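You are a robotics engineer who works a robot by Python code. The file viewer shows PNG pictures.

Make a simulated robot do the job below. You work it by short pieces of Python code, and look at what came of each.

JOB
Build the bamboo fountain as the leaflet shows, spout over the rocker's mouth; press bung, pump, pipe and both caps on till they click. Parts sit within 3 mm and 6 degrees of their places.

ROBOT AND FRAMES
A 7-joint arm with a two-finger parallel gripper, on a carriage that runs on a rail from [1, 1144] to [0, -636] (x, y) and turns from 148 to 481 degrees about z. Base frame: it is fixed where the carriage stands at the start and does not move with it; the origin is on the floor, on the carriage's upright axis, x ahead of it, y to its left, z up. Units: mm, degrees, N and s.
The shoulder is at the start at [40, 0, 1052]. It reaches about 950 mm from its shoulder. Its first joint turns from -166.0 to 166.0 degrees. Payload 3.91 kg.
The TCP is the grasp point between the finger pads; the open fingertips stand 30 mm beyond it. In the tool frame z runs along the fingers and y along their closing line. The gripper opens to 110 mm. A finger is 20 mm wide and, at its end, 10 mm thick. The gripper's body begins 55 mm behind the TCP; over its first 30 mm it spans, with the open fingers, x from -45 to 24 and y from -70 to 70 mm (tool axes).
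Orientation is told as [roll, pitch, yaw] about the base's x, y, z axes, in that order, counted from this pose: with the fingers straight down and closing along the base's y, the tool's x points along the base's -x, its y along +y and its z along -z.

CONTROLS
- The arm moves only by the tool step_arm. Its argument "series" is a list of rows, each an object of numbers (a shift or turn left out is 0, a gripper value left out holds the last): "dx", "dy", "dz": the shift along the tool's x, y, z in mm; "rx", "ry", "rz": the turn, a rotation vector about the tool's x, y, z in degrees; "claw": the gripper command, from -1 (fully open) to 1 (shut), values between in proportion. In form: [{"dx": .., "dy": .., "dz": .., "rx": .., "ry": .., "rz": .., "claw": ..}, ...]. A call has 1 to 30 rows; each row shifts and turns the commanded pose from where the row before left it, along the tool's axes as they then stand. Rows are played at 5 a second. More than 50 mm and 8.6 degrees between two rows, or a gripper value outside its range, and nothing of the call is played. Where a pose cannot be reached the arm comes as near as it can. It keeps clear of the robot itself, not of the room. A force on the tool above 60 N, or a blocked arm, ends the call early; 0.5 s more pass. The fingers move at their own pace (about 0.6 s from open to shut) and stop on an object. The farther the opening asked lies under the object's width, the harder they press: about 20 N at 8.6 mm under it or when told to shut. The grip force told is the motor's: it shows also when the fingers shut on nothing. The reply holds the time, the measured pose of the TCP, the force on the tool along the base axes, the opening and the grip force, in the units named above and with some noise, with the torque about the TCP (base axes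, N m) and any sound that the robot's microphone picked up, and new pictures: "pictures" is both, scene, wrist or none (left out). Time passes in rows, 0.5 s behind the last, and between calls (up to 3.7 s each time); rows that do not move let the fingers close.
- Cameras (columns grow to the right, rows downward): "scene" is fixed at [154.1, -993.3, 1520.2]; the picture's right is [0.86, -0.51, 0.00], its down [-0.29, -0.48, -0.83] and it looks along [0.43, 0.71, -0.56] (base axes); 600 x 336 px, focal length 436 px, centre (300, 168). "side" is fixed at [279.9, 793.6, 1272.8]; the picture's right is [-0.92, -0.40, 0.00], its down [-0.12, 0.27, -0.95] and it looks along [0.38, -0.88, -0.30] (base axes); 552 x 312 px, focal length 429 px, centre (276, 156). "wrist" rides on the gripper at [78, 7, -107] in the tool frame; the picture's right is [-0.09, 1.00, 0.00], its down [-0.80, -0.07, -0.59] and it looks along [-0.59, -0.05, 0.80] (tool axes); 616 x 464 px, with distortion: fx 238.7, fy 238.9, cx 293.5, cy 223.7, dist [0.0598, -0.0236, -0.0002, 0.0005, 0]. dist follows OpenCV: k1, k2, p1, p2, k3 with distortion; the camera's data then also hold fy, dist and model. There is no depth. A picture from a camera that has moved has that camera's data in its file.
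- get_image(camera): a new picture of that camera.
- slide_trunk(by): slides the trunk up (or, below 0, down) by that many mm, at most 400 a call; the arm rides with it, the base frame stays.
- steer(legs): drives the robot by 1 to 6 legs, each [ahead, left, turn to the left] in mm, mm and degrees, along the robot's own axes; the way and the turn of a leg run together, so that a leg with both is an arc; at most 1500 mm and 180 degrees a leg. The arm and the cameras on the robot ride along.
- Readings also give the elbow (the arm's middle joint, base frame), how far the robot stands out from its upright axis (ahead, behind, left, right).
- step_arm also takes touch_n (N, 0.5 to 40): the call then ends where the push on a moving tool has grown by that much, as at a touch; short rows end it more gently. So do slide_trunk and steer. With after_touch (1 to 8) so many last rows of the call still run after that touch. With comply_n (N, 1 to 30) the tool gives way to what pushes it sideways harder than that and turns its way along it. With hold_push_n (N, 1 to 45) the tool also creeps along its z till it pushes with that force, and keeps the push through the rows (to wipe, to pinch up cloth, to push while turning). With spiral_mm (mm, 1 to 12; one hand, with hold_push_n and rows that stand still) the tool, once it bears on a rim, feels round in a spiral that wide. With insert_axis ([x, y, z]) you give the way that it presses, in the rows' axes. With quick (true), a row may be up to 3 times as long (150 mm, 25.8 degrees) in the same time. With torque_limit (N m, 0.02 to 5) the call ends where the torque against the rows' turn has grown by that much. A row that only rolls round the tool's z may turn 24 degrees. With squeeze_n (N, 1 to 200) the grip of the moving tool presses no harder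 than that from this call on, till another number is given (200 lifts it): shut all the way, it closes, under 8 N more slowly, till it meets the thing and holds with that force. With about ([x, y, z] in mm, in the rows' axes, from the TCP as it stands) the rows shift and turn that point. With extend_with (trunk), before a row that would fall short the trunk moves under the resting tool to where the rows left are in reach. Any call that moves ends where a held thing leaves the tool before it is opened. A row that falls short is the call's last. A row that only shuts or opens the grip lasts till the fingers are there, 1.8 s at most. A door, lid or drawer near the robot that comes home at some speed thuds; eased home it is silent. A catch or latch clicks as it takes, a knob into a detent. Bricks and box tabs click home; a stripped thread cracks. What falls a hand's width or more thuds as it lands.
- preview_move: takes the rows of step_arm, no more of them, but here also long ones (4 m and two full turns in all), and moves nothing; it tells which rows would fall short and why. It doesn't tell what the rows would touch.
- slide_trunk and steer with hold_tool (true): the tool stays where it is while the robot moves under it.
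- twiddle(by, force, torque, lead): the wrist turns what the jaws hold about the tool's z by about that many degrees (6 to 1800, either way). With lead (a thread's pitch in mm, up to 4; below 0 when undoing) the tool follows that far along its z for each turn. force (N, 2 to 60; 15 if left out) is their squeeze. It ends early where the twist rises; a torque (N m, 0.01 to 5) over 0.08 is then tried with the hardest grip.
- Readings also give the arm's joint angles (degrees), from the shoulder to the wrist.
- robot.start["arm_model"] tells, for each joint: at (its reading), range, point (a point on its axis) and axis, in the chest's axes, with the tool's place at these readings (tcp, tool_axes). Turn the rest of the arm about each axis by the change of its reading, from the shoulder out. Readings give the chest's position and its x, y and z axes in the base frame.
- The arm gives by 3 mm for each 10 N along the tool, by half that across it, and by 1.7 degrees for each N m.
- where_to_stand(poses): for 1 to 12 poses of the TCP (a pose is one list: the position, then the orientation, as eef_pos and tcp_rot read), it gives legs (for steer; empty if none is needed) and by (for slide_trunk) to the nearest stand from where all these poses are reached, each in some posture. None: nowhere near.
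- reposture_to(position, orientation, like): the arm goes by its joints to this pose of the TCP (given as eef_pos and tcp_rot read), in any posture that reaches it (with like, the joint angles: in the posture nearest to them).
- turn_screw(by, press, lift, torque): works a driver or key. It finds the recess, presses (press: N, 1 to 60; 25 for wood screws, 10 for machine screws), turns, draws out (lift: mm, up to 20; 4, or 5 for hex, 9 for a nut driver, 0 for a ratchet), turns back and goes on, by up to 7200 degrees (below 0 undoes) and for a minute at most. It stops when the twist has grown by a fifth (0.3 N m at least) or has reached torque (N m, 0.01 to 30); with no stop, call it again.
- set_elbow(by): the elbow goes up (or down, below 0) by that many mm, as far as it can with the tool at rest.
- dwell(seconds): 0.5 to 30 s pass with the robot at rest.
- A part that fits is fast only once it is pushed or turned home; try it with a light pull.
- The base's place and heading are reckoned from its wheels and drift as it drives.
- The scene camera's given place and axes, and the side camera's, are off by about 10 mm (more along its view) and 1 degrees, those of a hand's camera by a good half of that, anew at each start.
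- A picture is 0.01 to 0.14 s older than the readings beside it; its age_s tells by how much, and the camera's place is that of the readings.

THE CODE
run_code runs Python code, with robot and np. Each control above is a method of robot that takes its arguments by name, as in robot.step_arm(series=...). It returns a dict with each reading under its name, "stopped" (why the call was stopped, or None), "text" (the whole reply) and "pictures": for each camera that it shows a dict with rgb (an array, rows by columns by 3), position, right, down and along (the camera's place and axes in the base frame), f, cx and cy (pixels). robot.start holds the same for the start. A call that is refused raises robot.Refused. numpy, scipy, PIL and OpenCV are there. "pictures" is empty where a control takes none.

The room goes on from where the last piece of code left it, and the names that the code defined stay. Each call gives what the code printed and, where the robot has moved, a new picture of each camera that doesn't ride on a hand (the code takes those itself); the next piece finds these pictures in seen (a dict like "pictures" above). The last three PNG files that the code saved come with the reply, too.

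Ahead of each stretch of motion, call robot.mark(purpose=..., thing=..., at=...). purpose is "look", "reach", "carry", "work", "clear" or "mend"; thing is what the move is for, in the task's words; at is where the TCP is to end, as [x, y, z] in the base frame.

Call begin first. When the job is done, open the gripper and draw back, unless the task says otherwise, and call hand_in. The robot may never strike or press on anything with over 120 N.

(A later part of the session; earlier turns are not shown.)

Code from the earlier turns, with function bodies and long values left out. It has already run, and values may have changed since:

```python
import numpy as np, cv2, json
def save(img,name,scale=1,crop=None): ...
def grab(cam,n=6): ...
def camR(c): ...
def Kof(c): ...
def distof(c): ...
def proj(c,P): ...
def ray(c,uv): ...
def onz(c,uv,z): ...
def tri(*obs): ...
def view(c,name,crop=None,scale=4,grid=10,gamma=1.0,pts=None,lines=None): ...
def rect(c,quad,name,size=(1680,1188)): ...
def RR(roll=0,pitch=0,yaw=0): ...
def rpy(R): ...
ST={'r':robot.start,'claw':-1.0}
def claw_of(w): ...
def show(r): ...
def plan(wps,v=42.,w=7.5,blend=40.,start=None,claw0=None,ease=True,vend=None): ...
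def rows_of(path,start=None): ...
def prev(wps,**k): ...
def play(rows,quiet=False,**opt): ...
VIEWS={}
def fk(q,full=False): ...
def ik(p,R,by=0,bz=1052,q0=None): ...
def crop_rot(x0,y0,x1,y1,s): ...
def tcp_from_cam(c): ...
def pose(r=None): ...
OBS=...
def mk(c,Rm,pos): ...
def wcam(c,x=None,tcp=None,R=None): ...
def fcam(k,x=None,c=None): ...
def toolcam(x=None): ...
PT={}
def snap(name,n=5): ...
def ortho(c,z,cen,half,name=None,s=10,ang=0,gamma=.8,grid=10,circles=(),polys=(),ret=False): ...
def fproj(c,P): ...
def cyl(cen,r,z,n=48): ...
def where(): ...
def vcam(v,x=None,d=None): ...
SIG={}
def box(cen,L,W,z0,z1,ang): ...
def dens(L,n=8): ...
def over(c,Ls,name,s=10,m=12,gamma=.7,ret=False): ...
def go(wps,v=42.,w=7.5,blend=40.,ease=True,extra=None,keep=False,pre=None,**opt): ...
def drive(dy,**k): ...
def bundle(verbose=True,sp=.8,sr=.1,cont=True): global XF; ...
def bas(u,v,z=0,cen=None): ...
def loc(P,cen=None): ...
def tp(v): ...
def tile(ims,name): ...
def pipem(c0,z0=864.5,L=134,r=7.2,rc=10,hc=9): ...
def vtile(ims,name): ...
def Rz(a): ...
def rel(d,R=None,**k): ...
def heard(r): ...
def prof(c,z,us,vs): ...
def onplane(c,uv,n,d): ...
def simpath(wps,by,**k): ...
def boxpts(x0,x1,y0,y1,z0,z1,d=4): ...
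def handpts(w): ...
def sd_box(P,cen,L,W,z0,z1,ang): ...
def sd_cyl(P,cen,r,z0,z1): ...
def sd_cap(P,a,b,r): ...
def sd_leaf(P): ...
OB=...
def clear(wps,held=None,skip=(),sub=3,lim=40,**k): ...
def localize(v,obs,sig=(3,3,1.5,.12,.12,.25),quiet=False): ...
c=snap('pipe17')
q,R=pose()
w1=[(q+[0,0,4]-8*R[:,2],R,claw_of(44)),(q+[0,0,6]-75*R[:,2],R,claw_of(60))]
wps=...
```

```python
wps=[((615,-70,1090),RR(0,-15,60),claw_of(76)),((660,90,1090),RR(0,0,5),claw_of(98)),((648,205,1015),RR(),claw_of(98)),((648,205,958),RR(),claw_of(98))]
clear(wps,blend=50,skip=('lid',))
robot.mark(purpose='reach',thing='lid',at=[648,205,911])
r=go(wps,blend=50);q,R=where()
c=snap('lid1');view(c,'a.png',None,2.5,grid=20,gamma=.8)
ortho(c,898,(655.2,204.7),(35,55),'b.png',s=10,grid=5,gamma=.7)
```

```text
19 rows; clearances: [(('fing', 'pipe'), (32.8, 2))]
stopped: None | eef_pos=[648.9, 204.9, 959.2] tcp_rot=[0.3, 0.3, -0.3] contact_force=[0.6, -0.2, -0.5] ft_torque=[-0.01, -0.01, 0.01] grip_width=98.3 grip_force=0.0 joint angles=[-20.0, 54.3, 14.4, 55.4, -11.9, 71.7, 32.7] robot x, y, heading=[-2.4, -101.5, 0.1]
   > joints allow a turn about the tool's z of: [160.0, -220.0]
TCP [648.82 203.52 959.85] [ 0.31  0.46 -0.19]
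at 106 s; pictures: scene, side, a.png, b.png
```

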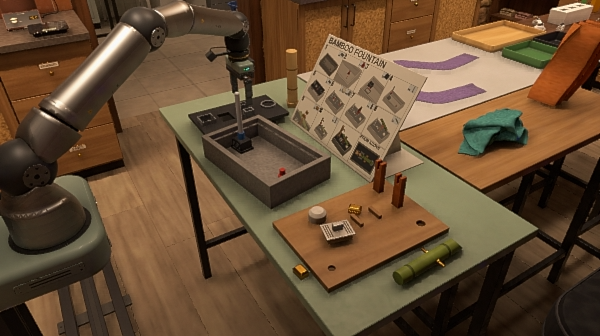

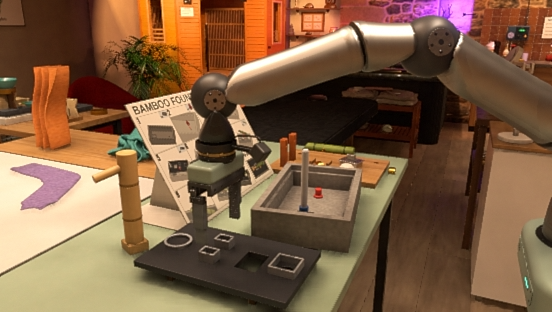

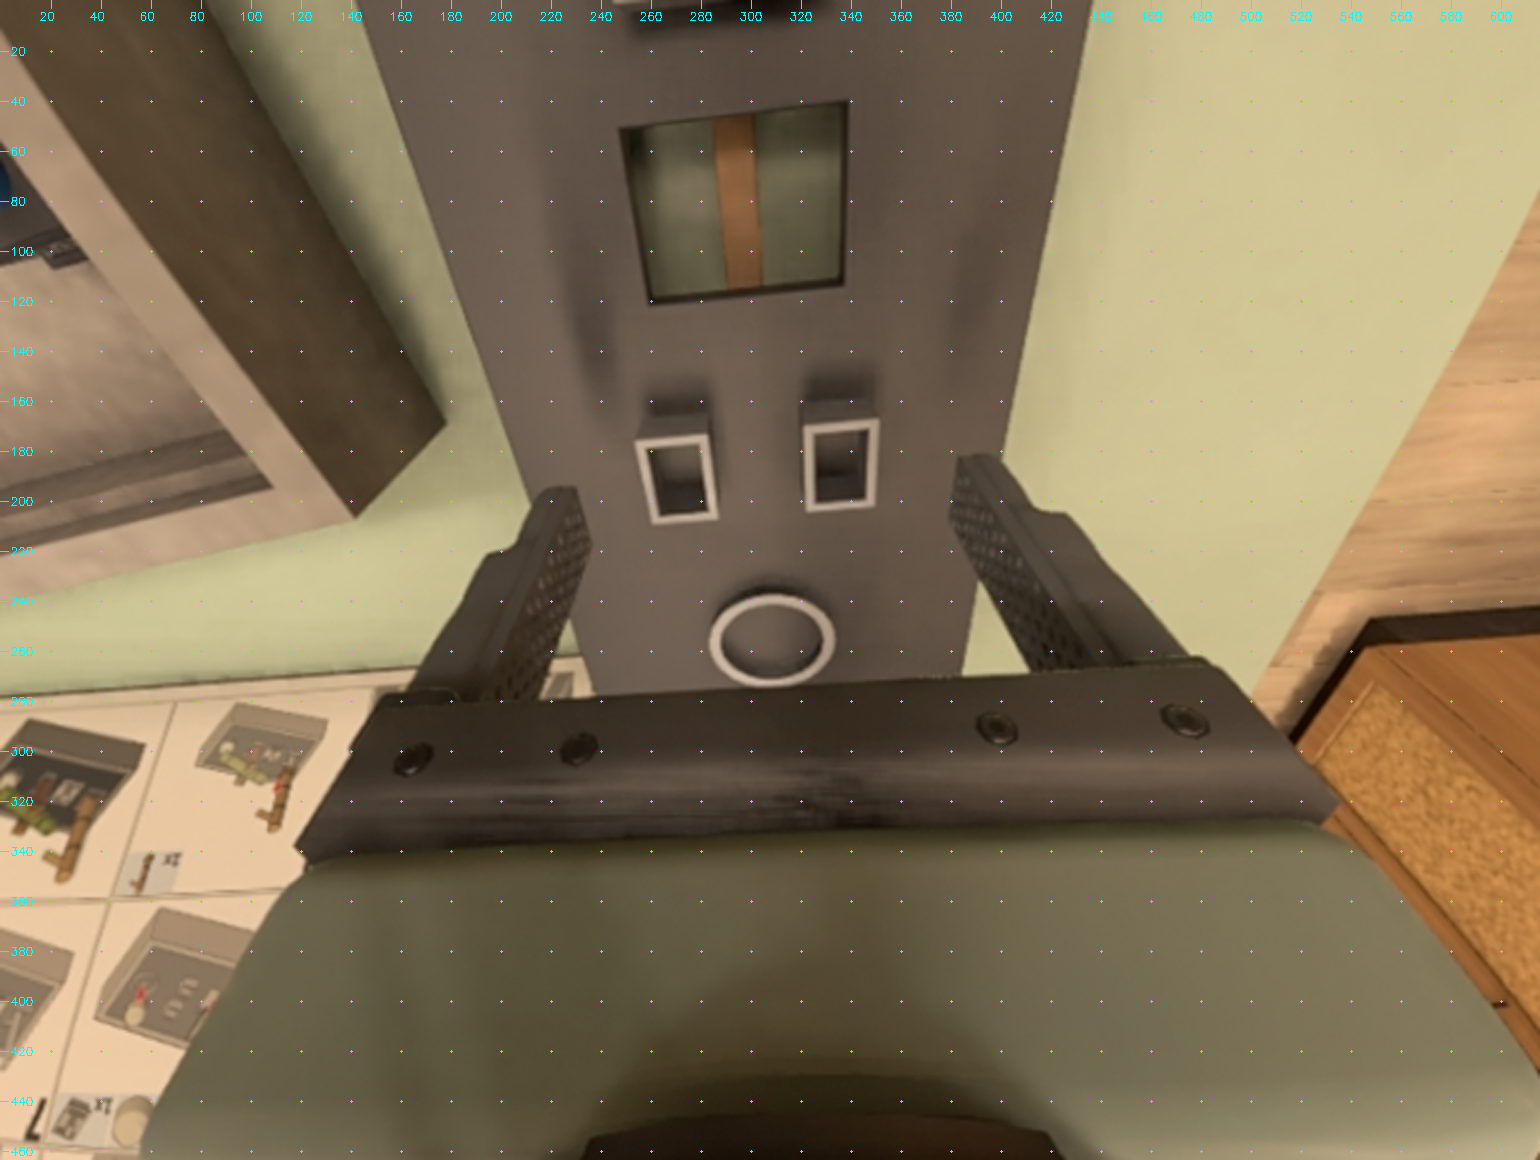

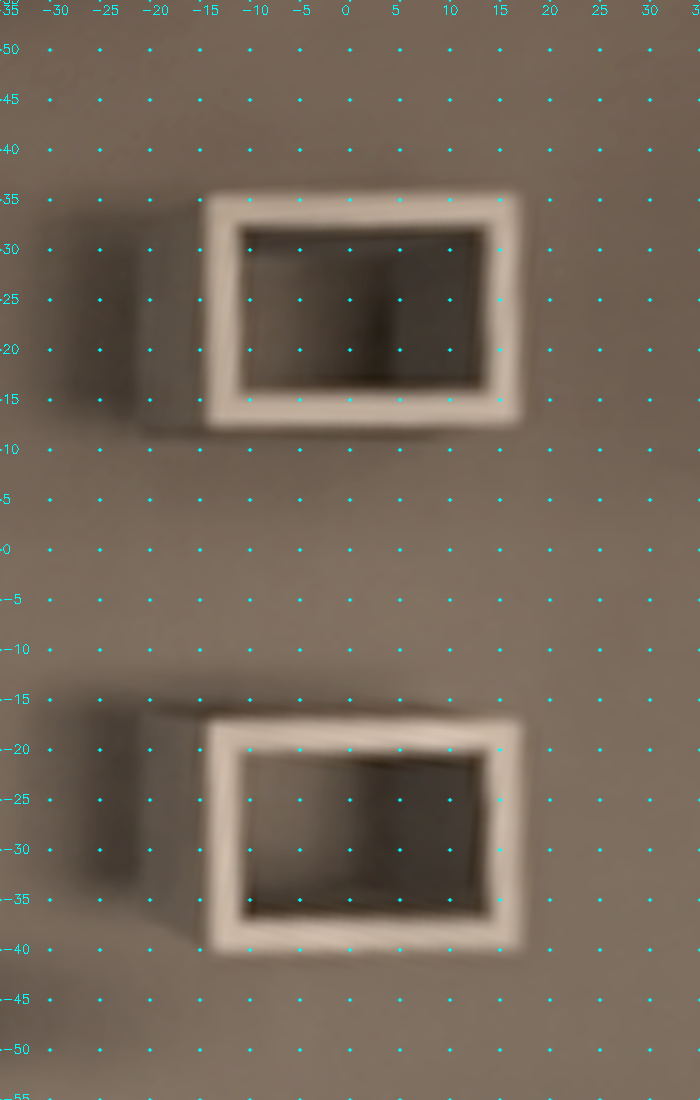

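```python
view(c,'a.png',(235,30,365,220),6,gamma=.7);view(c,'b.png',(95,150,195,220),8,gamma=.7)
```

```text
at 106 s; pictures: a.png, b.png
```

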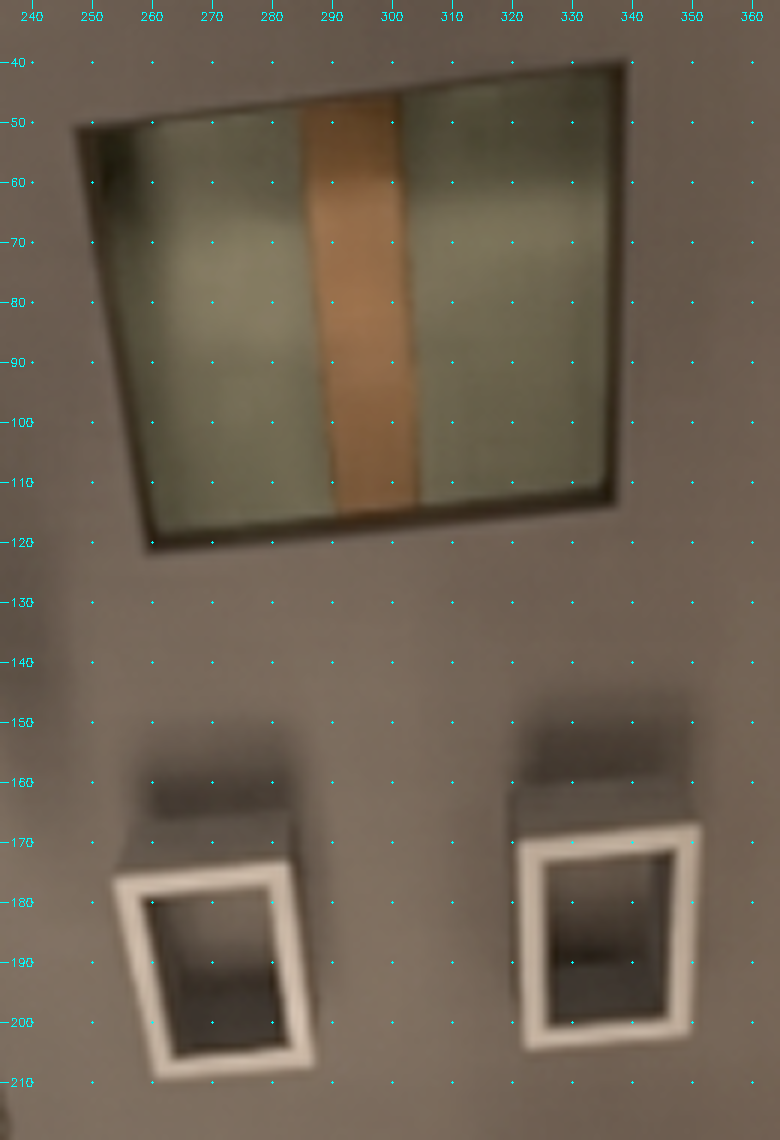

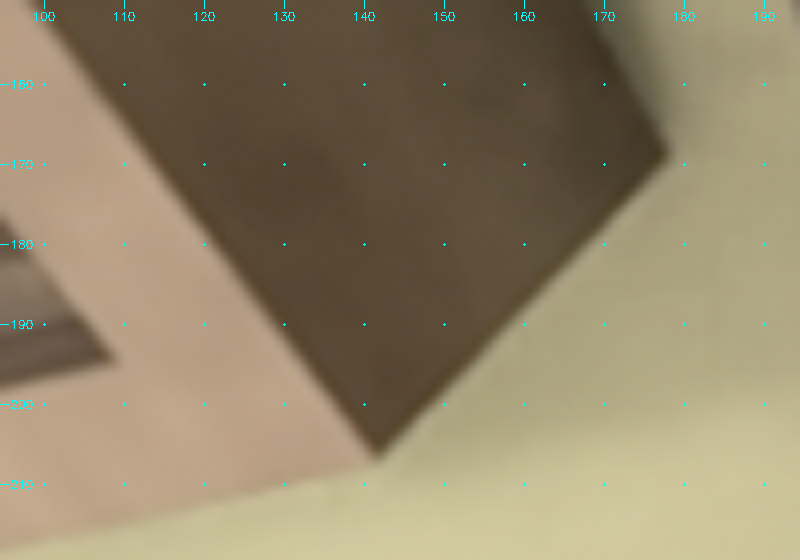

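```python
v='lid1'
for k,uv in {'op_mm':(247,50.8),'op_mp':(339,39.8),'op_pp':(337.7,113.7),'op_pm':(259,122),'sock2':(271.2,192),'sock1':(336.1,186.2),'ring':(308.4,256),'bas_t_pp':(141.7,207.2),'rim_in_pp':(109.5,194.7)}.items(): OBS[k][v]=uv
SIG[v]=np.array([2,2,1,.1,.1,.2])
bundle(['op_mm','op_mp','op_pp','op_pm','sock1','sock2','ring','lid_mm','lid_mp','lid_pp','lid_pm','rim_in_pp'])
ST['cmd']=tp(v);SC=(PT['sock1']+PT['sock2'])/2;print(SC)
r=go([((SC[0]-6.5,SC[1],911.8),RR(0,0,0.05),claw_of(90))],v=20,keep=True)
r=play([dict(claw=1.0)]);q,R=where()
c=snap('lid2');view(c,'a.png',None,2.5,grid=20,gamma=.8)
robot.mark(purpose='carry',thing='lid',at=list(bas(0,-19.3,946)))
r=play([rel([0,0,d],R) for d in (2,4,5,4)]+[{},{},{}]);where()
c=snap('lid3');view(c,'b.png',None,2.5,grid=20,gamma=.8)
```

```text
{'w': array([ 6.2 , -6.99, -3.79, -0.4 ,  0.18,  0.27]), 'S': array([-13.69, -16.99,  12.98,   0.33,   0.1 ,  -1.01]), 'D': array([ 0.49,  0.8 ,  4.2 , -0.24,  0.33,  0.7 ])} [ 9.56 29.17  0.87] sd [0.33 0.19 0.6  0.07 0.06 0.05] cost 182.82762021173048 456
contact brd_mm 0.10693405187453209
F [-0.08 -0.1   0.13  0.41  0.29 -0.01 -0.03  0.14  0.15  0.19 -0.33  0.29 -0.03  0.28  0.16  0.01 -0.12 -0.79 -0.22 -0.28  0.26 -0.64]
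A [ 0.1  -0.23 -0.03 -0.01  0.02  0.02]
B [ 0.04  0.09  0.34 -0.02 -0.01  0.08]
W0 [ 0.27  0.78 -0.68 -0.05  0.04  0.01]
bung0 [ 0.22 -0.86 -0.13 -0.03 -0.01 -0.01]
bung1 [-0.11  0.18  0.65  0.03 -0.01  0.03]
bung2 [-0.12  0.9  -0.53 -0.04  0.05 -0.04]
bung3 [-0.04 -0.94 -0.39 -0.01 -0.03 -0.12]
lid0 [ 0.31  0.73  0.13 -0.04  0.04  0.03]
lid1 [-1.    1.44 -0.5  -0.02 -0.05 -0.21]
pipe0 [ 0.13 -0.33  0.19 -0.01  0.05  0.08]
pipe2 [-0.86 -0.18  0.32 -0.1   0.   -0.  ]
pipe3 [-0.11 -1.33  1.15  0.15 -0.07  0.03]
pump0 [ 1.67 -0.86  0.39  0.01 -0.01 -0.01]
pump1 [ 0.41 -0.7  -0.32 -0.02  0.01  0.05]
pump2 [-0.97  1.15  0.23 -0.02  0.05 -0.09]
pump3 [-0.73  0.33 -0.54 -0.02  0.07  0.09]
bas_t_pm [ 698.05 -228.91  921.11] {'S': [0.2, -0.4], 'D': [-1.3, 0.7], 'A': [0.0, -0.6], 'B': [-0.2, 0.1]}
lid_mp [485.71 287.65 880.29] {'S': [-0.0, -0.5], 'D': [-0.1, 0.6], 'lid0': [-0.3, -0.1]}
lid_pp [772.45 287.92 880.23] {'S': [-0.0, 0.0], 'D': [0.0, 0.1], 'W0': [-0.1, 0.4], 'pipe3': [0.3, -0.1], 'lid0': [-0.1, 0.1]}
lid_pm [772.5  120.13 880.24] {'S': [0.0, -0.1], 'D': [-0.7, -0.3], 'A': [0.3, 0.2], 'B': [-0.0, -0.2], 'bung2': [0.1, 0.1], 'pump2': [0.1, 0.0], 'pump3': [-0.0, -0.4], 'lid0': [-0.2, -0.0]}
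lid_mm [486.   119.86 880.21] {'D': [0.1, -0.4], 'W0': [0.2, 0.2], 'pipe3': [-0.1, -0.0], 'lid0': [0.1, -0.1]}
ring [740.09 204.08 886.61] {'S': [0.2, 0.2], 'D': [0.3, -0.0], 'pipe3': [-0.0, 0.0], 'lid0': [-0.1, -0.2], 'lid1': [0.3, 0.2]}
sock1 [654.75 230.26 898.48] {'S': [-0.2, 0.2], 'D': [0.3, 0.3], 'W0': [0.0, 0.1], 'pipe3': [-0.2, 0.2], 'lid0': [0.1, 0.2], 'lid1': [0.1, -0.0]}
sock2 [654.88 178.06 898.47] {'S': [0.4, 0.1], 'D': [0.5, -0.1], 'W0': [-0.1, 0.2], 'pipe3': [-0.2, 0.3], 'lid0': [0.2, -0.1], 'lid1': [0.1, -0.2]}
brd_mp [ 475.21 -316.67  864.76] {'S': [-0.1, -0.9], 'D': [-0.4, -1.1], 'A': [0.1, 0.1], 'W0': [0.6, 0.4], 'bung0': [-0.0, -0.0], 'pump0': [-0.4, -0.4]}
floor_pp [630.26  62.51 864.3 ] {'bung2': [-0.3, -0.7], 'A': [-0.4, 0.5], 'S': [0.2, -0.1], 'pump2': [-0.5, 0.0], 'pump3': [0.6, 0.9]}
pump_b1 [ 465.81 -585.56  851.42] {'pump0': [0.3, 0.3], 'pump1': [-0.2, -0.0], 'S': [-0.8, 0.3]}
rim_in_pp [635.28  69.32 921.  ] {'pump2': [-0.0, 0.1], 'S': [-0.4, -0.6], 'D': [-1.0, 0.5], 'pipe3': [-0.0, 0.4], 'lid1': [-0.3, -0.2]}
p2_mm [ 753.28 -432.71  949.99] {'pipe0': [-0.2, 0.2], 'pipe2': [0.4, -0.1], 'bung2': [0.1, 0.0], 'bung3': [-0.3, -0.1], 'S': [1.0, 0.9]}
sq_pp [543.29 228.26 894.57] {'pipe3': [-0.1, -0.3], 'W0': [-0.6, -0.6], 'D': [-0.4, -0.8], 'lid0': [0.5, -0.1]}
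op_mm [563.64 175.11 880.26] {'pipe3': [-0.7, 0.0], 'D': [1.0, -0.2], 'W0': [0.3, -0.3], 'lid0': [0.2, 0.0], 'lid1': [0.2, -0.0]}
op_mp [563.9  233.08 880.19] {'pipe3': [0.8, 0.0], 'D': [0.4, 0.1], 'S': [-0.8, -0.1], 'lid0': [-0.3, 0.2], 'lid1': [-0.1, 0.3]}
op_pp [605.63 232.91 880.26] {'pipe3': [0.7, 0.2], 'D': [-0.9, 0.3], 'W0': [-0.2, -0.1], 'S': [0.0, 0.1], 'lid0': [-0.0, -0.0], 'lid1': [-0.4, -0.0]}
op_pm [605.55 174.96 880.25] {'pipe3': [0.1, 0.2], 'D': [-0.3, -0.2], 'W0': [-0.5, 0.1], 'S': [0.2, 0.3], 'lid0': [-0.0, -0.0], 'lid1': [0.1, -0.3]}
[654.82 204.16 898.48]
stopped: None | eef_pos=[648.5, 203.8, 912.2] tcp_rot=[0.0, -0.1, 0.2] contact_force=[-0.1, 0.6, 0.6] ft_torque=[-0.01, 0.0, 0.0] grip_width=90.4 grip_force=0.1 joint angles=[-20.2, 56.9, 13.7, 58.2, -12.5, 66.1, 32.7] robot x, y, heading=[-2.4, -101.5, 0.1]
   > joints allow a turn about the tool's z of: [160.0, -220.0]
stopped: None | eef_pos=[648.5, 203.7, 912.3] tcp_rot=[0.1, -0.1, 0.2] contact_force=[-0.2, 0.3, 0.7] ft_torque=[-0.44, 0.06, -0.02] grip_width=74.6 grip_force=20.3 joint angles=[-20.2, 56.8, 13.7, 58.2, -12.5, 66.1, 32.6] robot x, y, heading=[-2.4, -101.5, 0.1]
   > mean force: [0.1, 0.12, 0.52]
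   > joints allow a turn about the tool's z of: [160.0, -220.0]
TCP [648.84 204.43 912.08] [ 0.02 -0.06  0.29]
stopped: None | eef_pos=[647.6, 204.8, 927.7] tcp_rot=[0.0, -0.2, 0.2] contact_force=[0.1, 0.1, -5.1] ft_torque=[0.01, -0.07, -0.02] grip_width=74.6 grip_force=19.5 joint angles=[-20.2, 55.9, 13.7, 57.6, -12.3, 67.6, 32.5] robot x, y, heading=[-2.4, -101.5, 0.1]
   > mean force: [0.05, -0.02, -5.14]
   > joints allow a turn about the tool's z of: [160.0, -220.0]
TCP [649.83 203.54 927.79] [-0.01 -0.21  0.26]
at 110 s; pictures: scene, side, a.png, b.png
```

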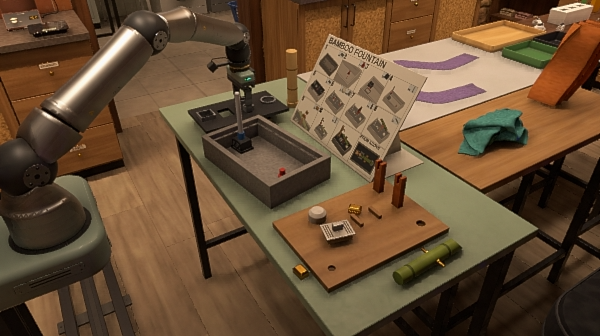

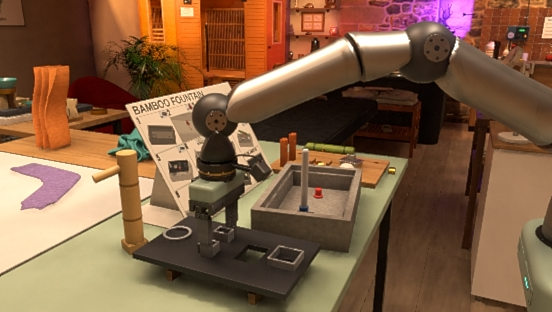

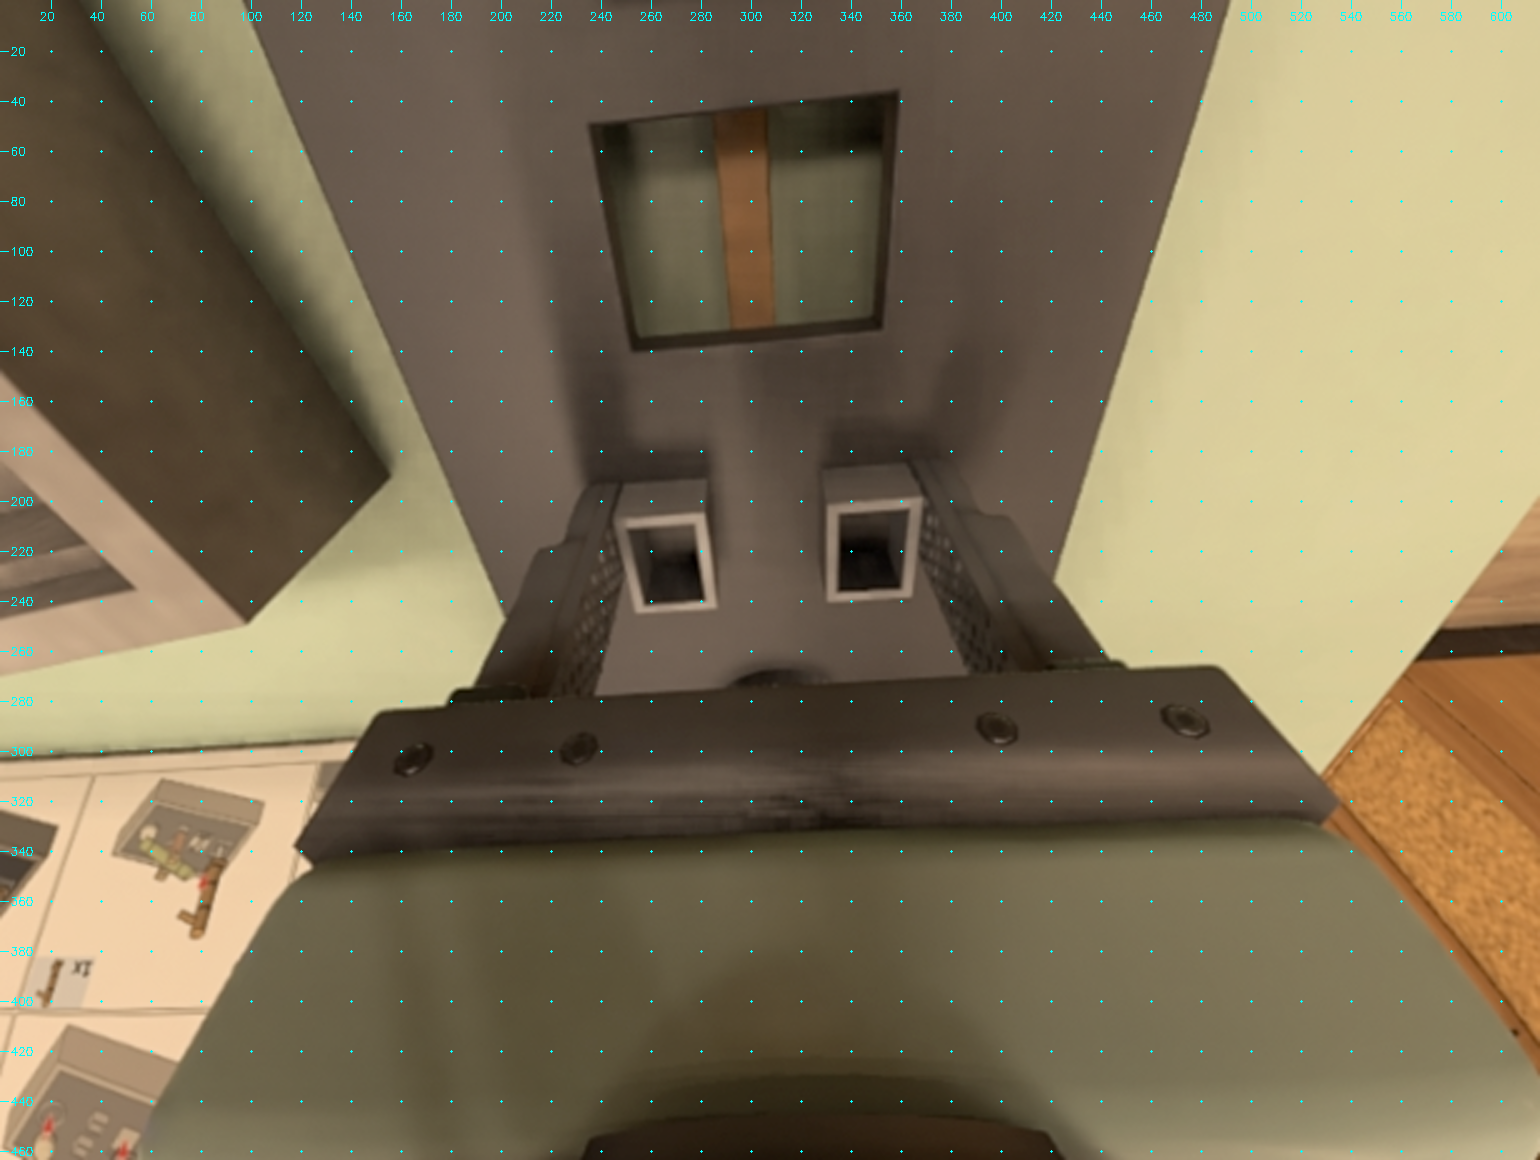

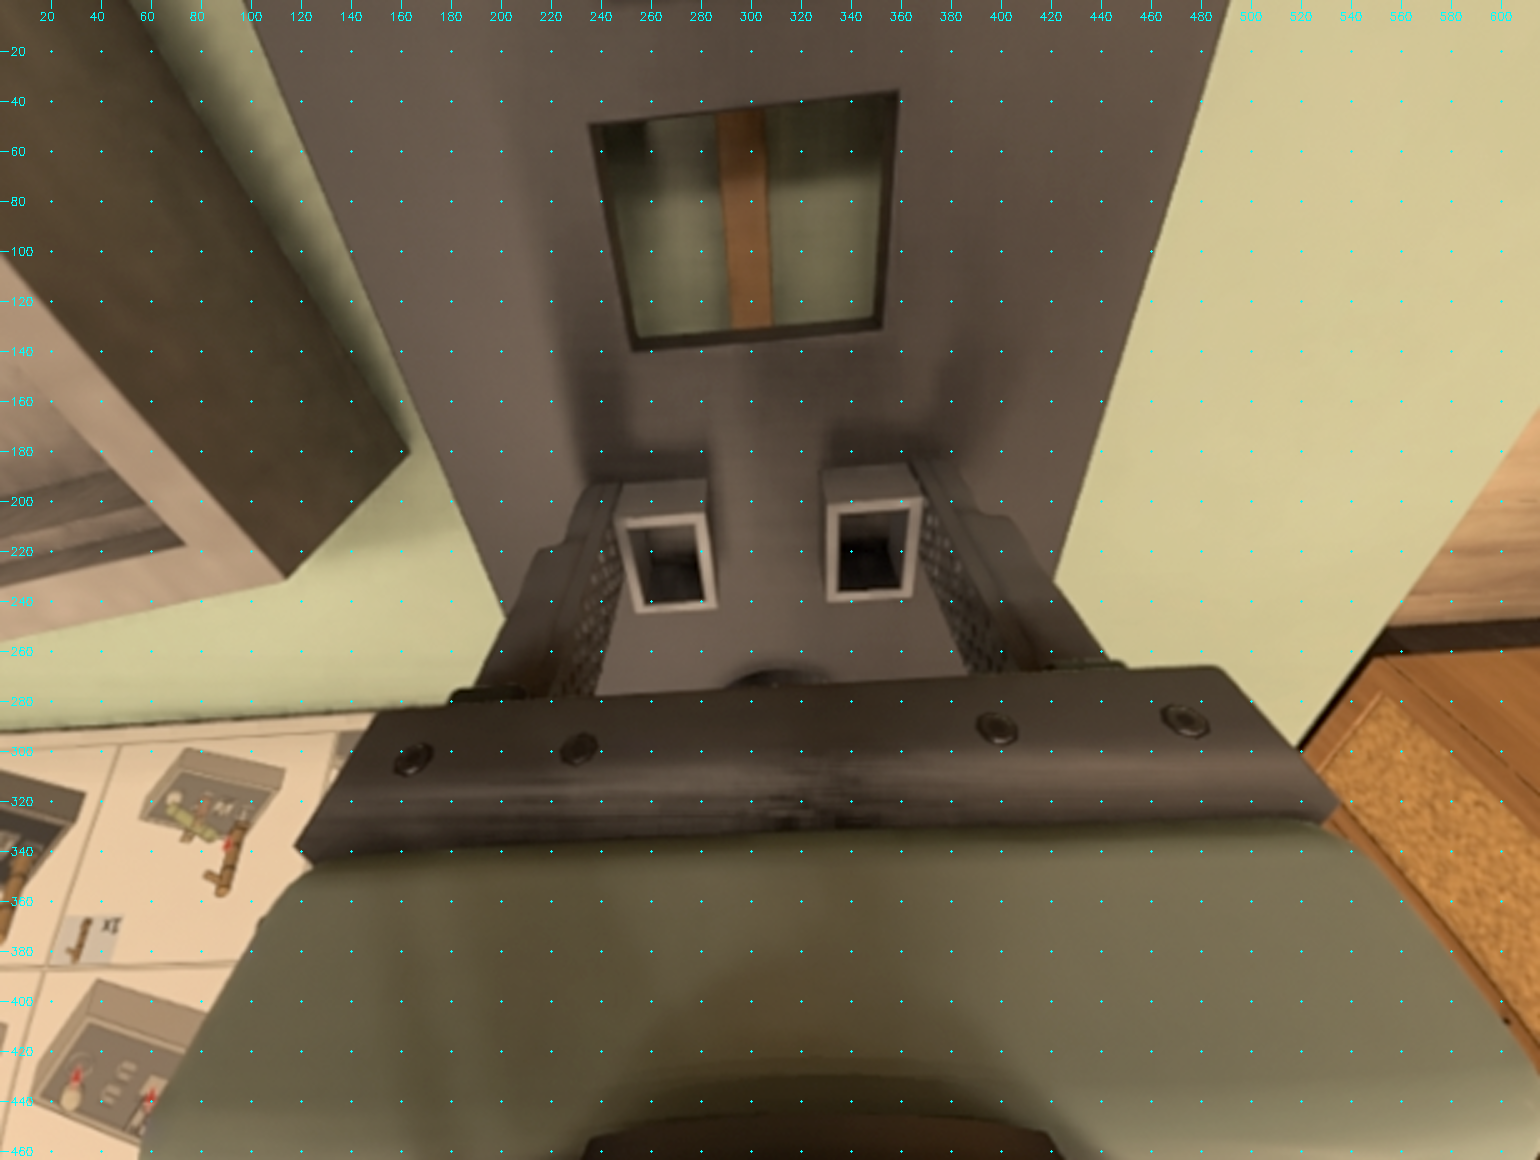

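```python
view(VIEWS['lid3'],'a.png',(225,25,380,255),5,gamma=.7)
c=wcam(VIEWS['lid2']);q2,R2=VIEWS['lid2']['tcp'],VIEWS['lid2']['R']
ortho(c,880.2,(629.2,203.9),(90,100),'b.png',s=7,grid=10,gamma=.7)
```

```text
at 110 s; pictures: a.png, b.png
```

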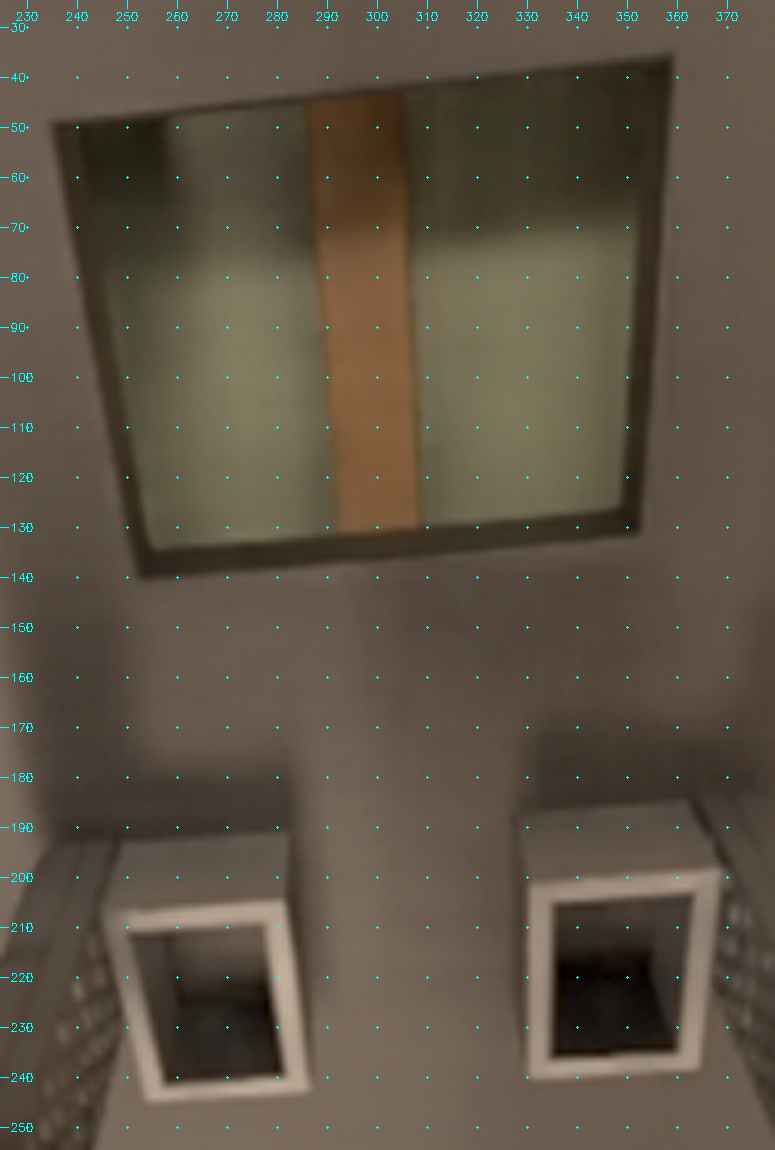

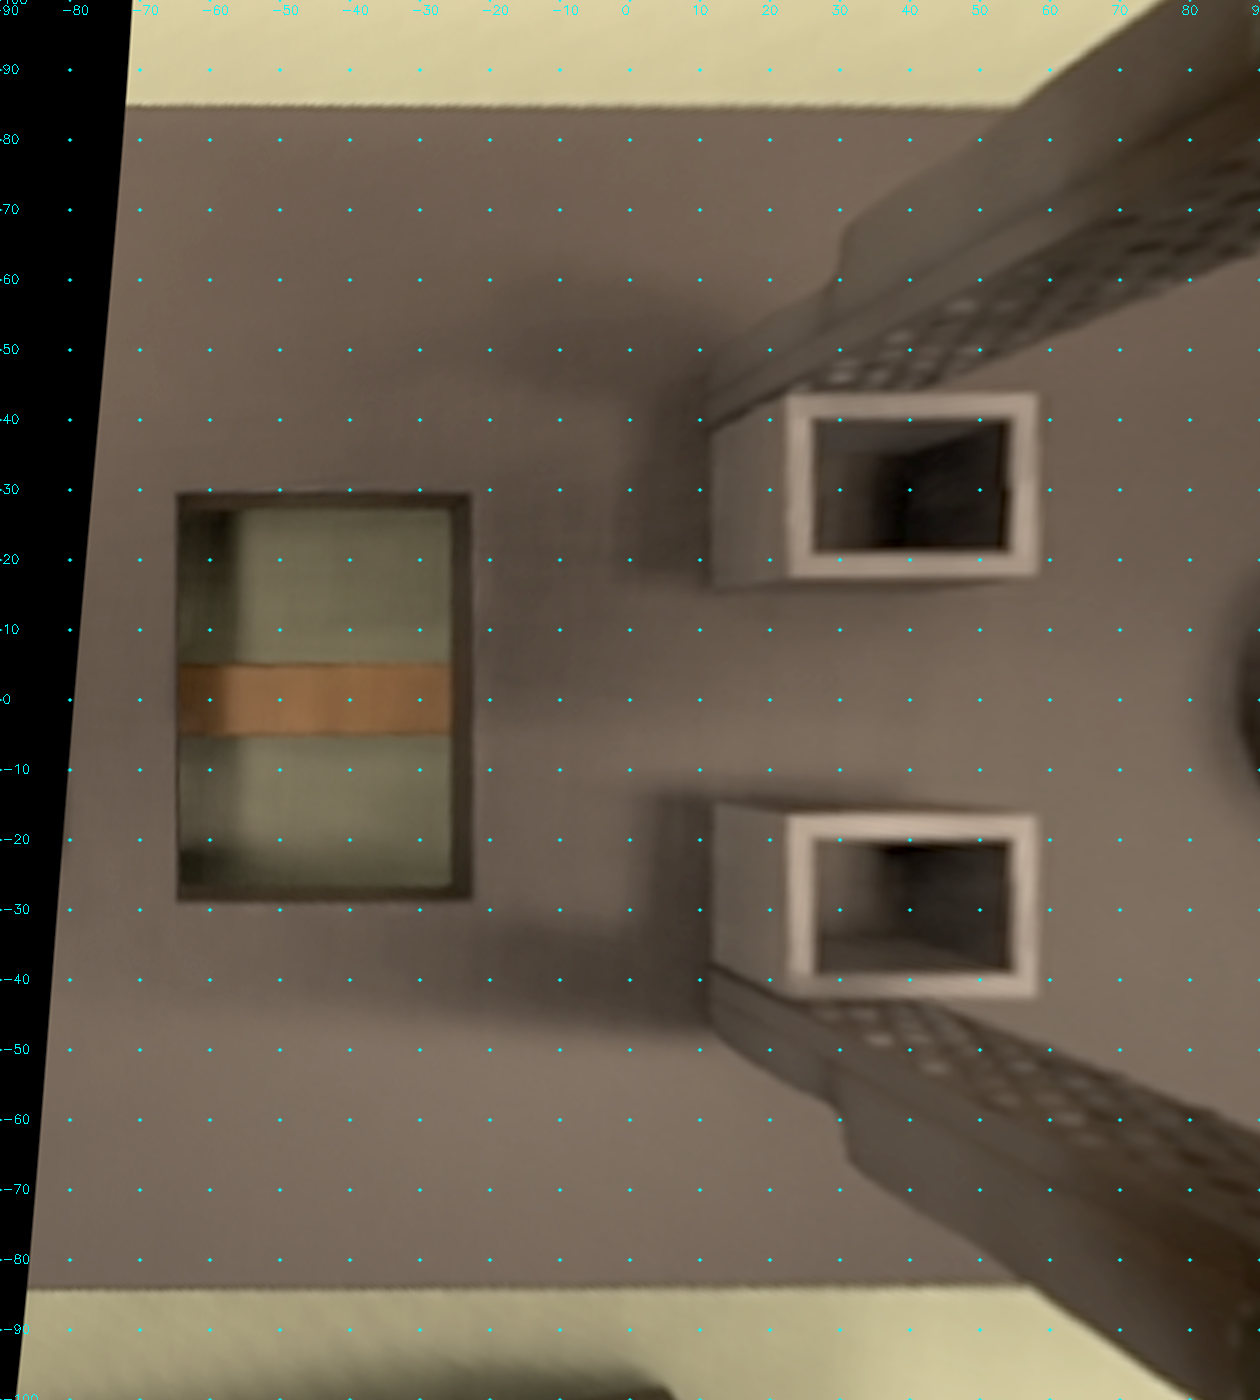

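```python
localize('lid2',[('op_mm',(234.7,49.2)),('op_mp',(359.3,35.7)),('op_pp',(352.5,131.2)),('op_pm',(252.3,140.3)),('sock2',(266.3,226)),('sock1',(348,220.3)),('bas_t_pp',(98.7,249.3))],sig=(2,2,1.5,.1,.1,.3))
pg,Rg=tp('lid2');print(pg,rpy(Rg))
LC=np.mean([PT[k] for k in ('lid_mm','lid_mp','lid_pp','lid_pm')],0);print('lid centre',LC)
LIDt=Rg.T@(LC-pg);print(LIDt)
RC=np.mean([PT[k] for k in ('rim_in_mm','rim_in_mp','rim_in_pp','rim_in_pm')],0)
Q=np.array([PT[k] for k in ('rim_in_mm','rim_in_pm','rim_in_pp','rim_in_mp')]);print(RC,[np.degrees(np.arctan2(*(Q[(i+1)%4]-Q[i])[1::-1])) for i in range(4)],[np.linalg.norm(Q[(i+1)%4]-Q[i]) for i in range(4)])
Q=np.array([PT[k] for k in ('lid_mm','lid_pm','lid_pp','lid_mp')]);print([np.degrees(np.arctan2(*(Q[(i+1)%4]-Q[i])[1::-1])) for i in range(4)],[np.linalg.norm(Q[(i+1)%4]-Q[i]) for i in range(4)])
Rl=Rz(9.15-90-0.05)@Rg
tl=np.array([RC[0],RC[1],914.2])-Rl@LIDt;print(tl,rpy(Rl))
P=boxpts(-143.3,143.3,-84,84,-8,0,6);P=P[np.hypot(P[:,0]+109.4,P[:,1])>11.3];held=(P+LC-pg)@Rg
del OB['lid']
wps=[((642,198,1090),RR(0,0,-2)),((612,60,1112),RR(0,0,-42)),((tl[0],tl[1],1108),Rl),((tl[0],tl[1],1096),Rl)]
clear(wps,held=held,blend=45,v=32,w=6);prev(wps,blend=45,v=32,w=6)
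```

```text
lid2 offset [-0.74 -0.37 -0.39 -0.09 -0.04 -0.16] sd [0.1  0.12 0.22 0.1  0.1  0.09] res [ 0.4 -0.1 -0.3  0.4 -0.3  0.1 -0.3 -0.4  0.8 -0.3  0.5 -0.1 -0.4  0.3]
[648.1  204.06 911.68] [-0.07 -0.1   0.14]
lid centre [629.17 203.89 880.24]
[18.99 -0.09 31.41]
[574.26 -87.07 921.05] [np.float64(9.234070823364979), np.float64(99.02688187906718), np.float64(-170.7925693346644), np.float64(-80.8724138210507)] [np.float64(169.34698277968351), np.float64(289.18362734638225), np.float64(169.85512404499238), np.float64(289.26121385196535)]
[np.float64(0.05403130401759622), np.float64(90.01739730593201), np.float64(-179.94741218744366), np.float64(-89.900503682178)] [np.float64(286.50497612299677), np.float64(167.78187009066994), np.float64(286.7454008274147), np.float64(167.78912856285103)]
[ 577.43 -105.73  945.64] [ -0.07  -0.1  -80.76]
21 rows; clearances: [(('held', 'pipe'), (17.1, 21)), (('held', 'leaflet'), (19.3, 1)), (('held', 'basin'), (30.8, 2))]
21 rows
every row is in reach
at 110 s; pictures: scene, side
```

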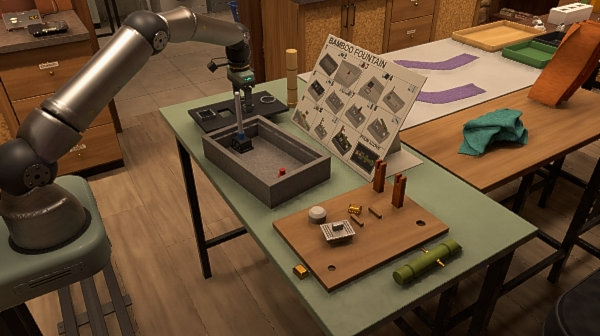

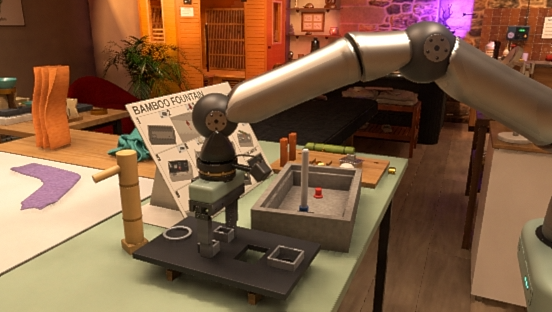

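```python
ST['cmd']=(pg+[0,0,15],Rg)
r=go(wps,blend=45,v=32,w=6,keep=True);q,R=where()
c=snap('lid4');view(c,'a.png',None,2.5,grid=20,gamma=.8)
S2=fcam('S',c=grab('scene',8));D2=fcam('D',c=grab('side',8))
def lidm(cen,ang,z):
    e=np.array([np.cos(np.radians(ang)),np.sin(np.radians(ang))]);cen=np.array(cen[:2])
    return box(cen,286.6,167.8,z-8,z,ang)[:2]+box(cen-109.4*e,47.3,47.3,z,z+14.3,ang)[1:2]+[cyl(cen+110.9*e,24,z+6.4)]
zc=1096-31.4
L=lidm(RC,-80.85,zc)+[cyl((556.5,21.8),7,1039)]
over(S2,L,'b.png',s=9,gamma=.6);over(D2,L,'c.png',s=9,gamma=.6)
```

```text
stopped: None | eef_pos=[579.0, -106.5, 1096.6] tcp_rot=[-0.2, -0.2, -80.3] contact_force=[0.0, -0.1, -5.2] ft_torque=[-0.06, -0.04, 0.01] grip_width=74.6 grip_force=20.0 joint angles=[-1.6, 23.7, -2.8, 85.9, 0.9, 70.6, 79.0] robot x, y, heading=[-2.4, -101.5, 0.1]
   > joints allow a turn about the tool's z of: [100.0, -300.0]
TCP [ 579.07 -106.27 1096.45] [ -0.25  -0.16 -80.14]
at 115 s; pictures: scene, side, a.png, b.png, c.png
```

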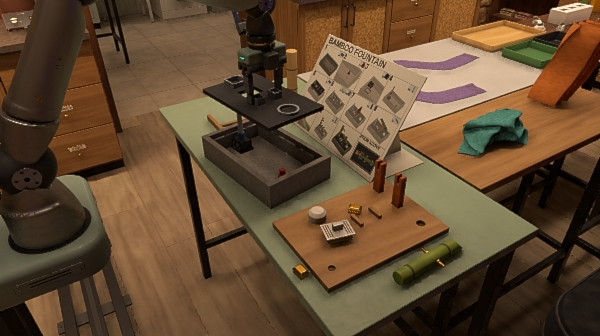

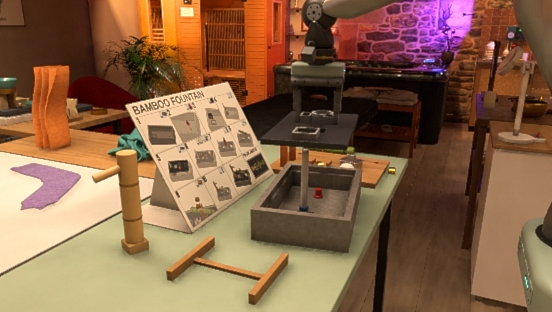

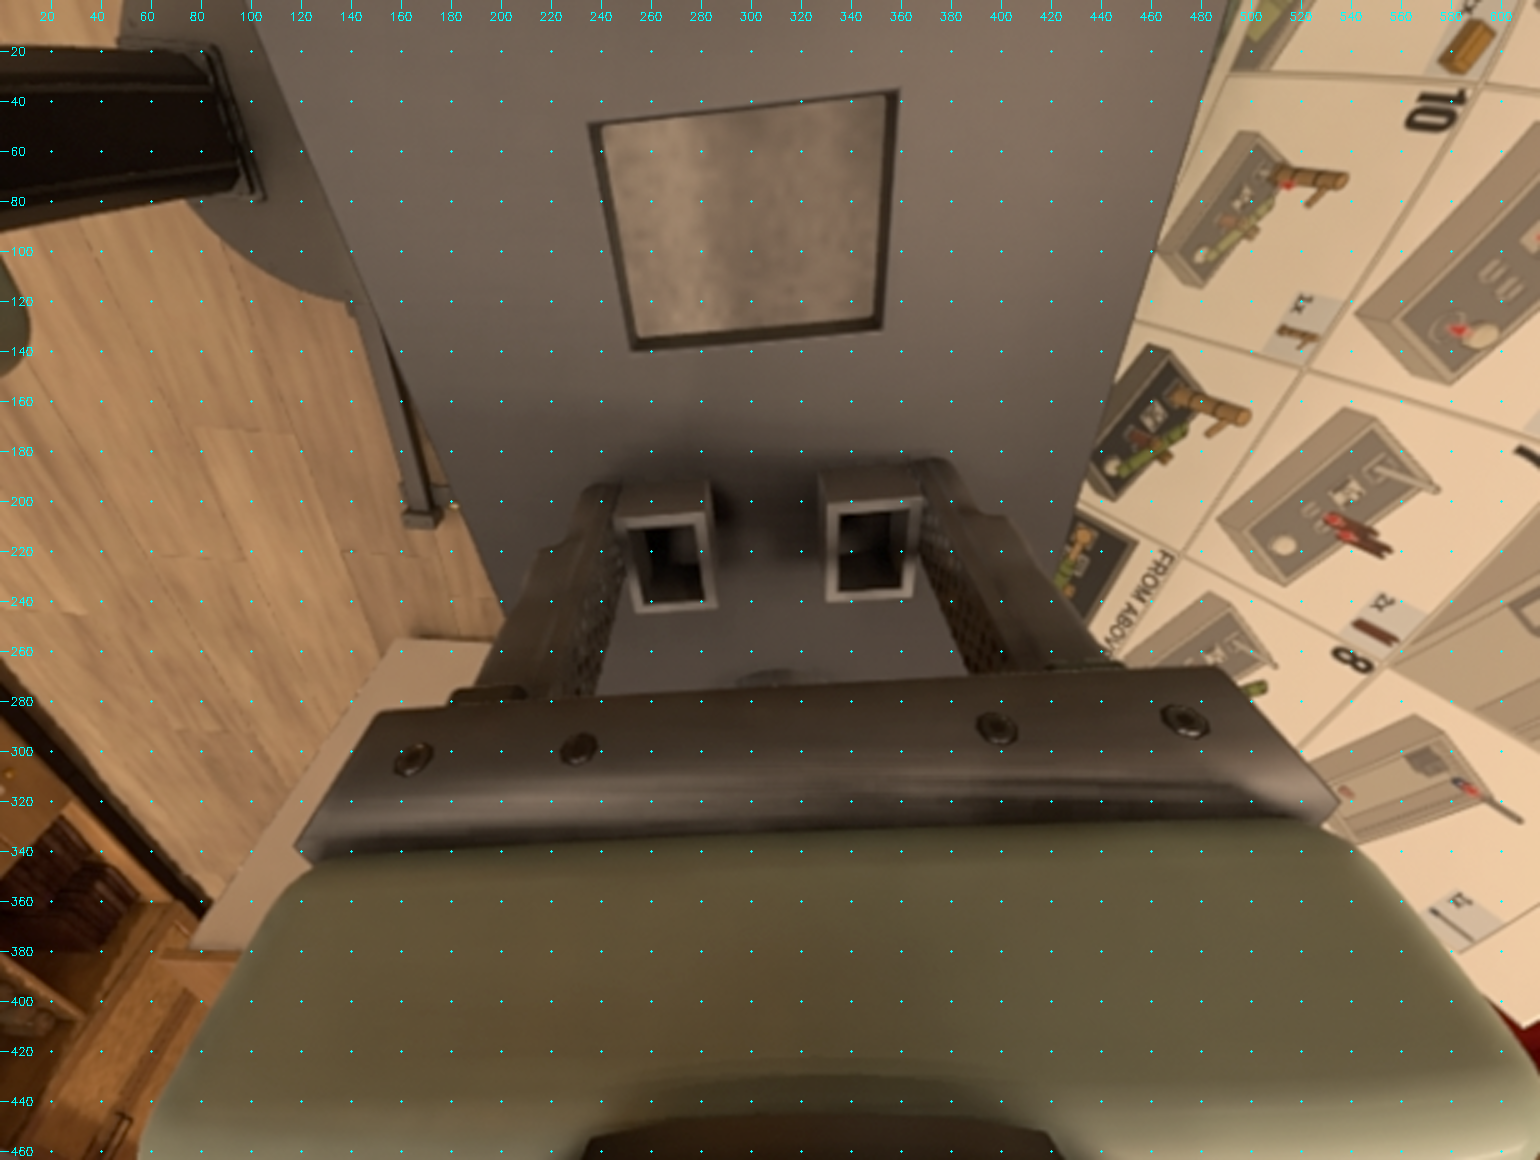

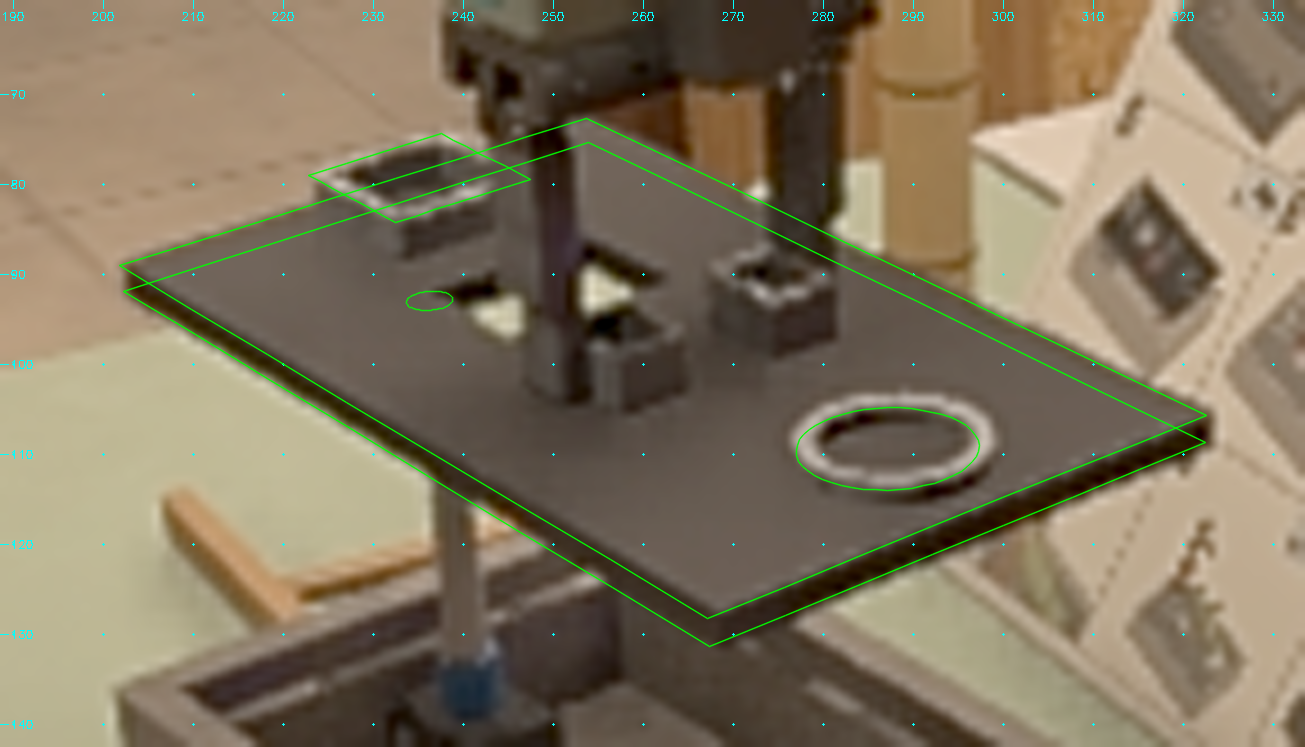

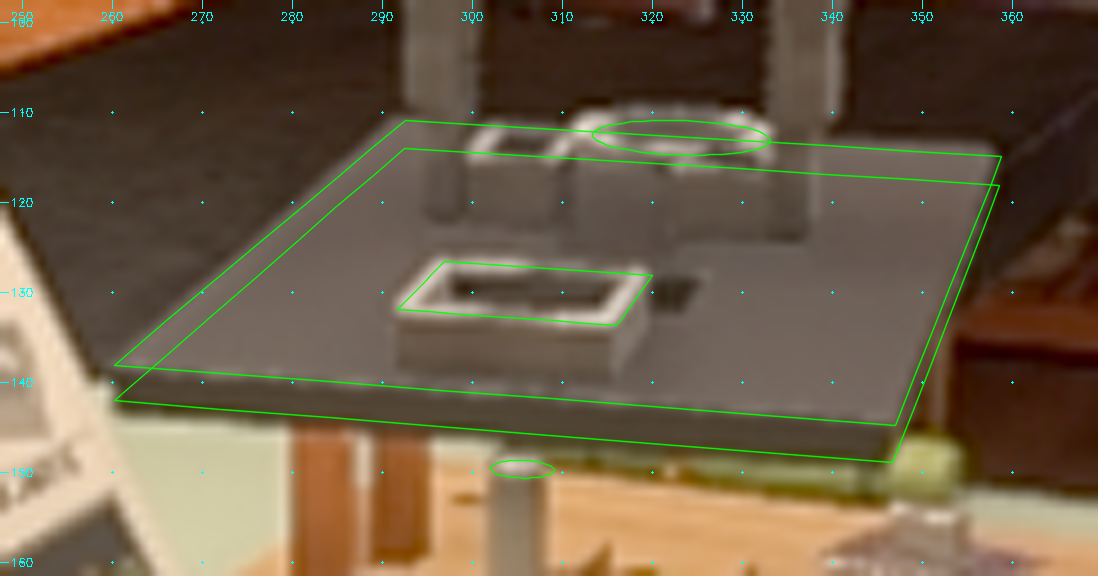

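```python
ST['cmd']=(np.array([578.8,-106.2,1096.3]),Rz(-0.05)@R)
r=go([((tl[0],tl[1],1084),Rl),((tl[0],tl[1],968),Rl)],v=12,blend=4,keep=True,touch_n=2.5);q,R=where()
c=snap('lid5');view(c,'a.png',None,2.5,grid=20,gamma=.8)
S2=fcam('S',c=grab('scene',8));D2=fcam('D',c=grab('side',8))
L=lidm(RC,-80.85,968-31.4)
over(S2,L,'b.png',s=9,gamma=.6);over(D2,L,'c.png',s=9,gamma=.6)
```

```text
stopped: None | eef_pos=[577.2, -106.6, 968.9] tcp_rot=[0.2, -0.1, -80.8] contact_force=[0.4, 0.3, -5.4] ft_torque=[-0.1, -0.02, -0.01] grip_width=74.6 grip_force=20.0 joint angles=[-1.9, 30.8, -3.1, 96.3, 1.8, 52.9, 78.9] robot x, y, heading=[-2.4, -101.5, 0.1]
   > joints allow a turn about the tool's z of: [140.0, -300.0]
TCP [ 577.29 -105.15  968.79] [  0.11  -0.   -80.81]
at 121 s; pictures: scene, side, a.png, b.png, c.png
```

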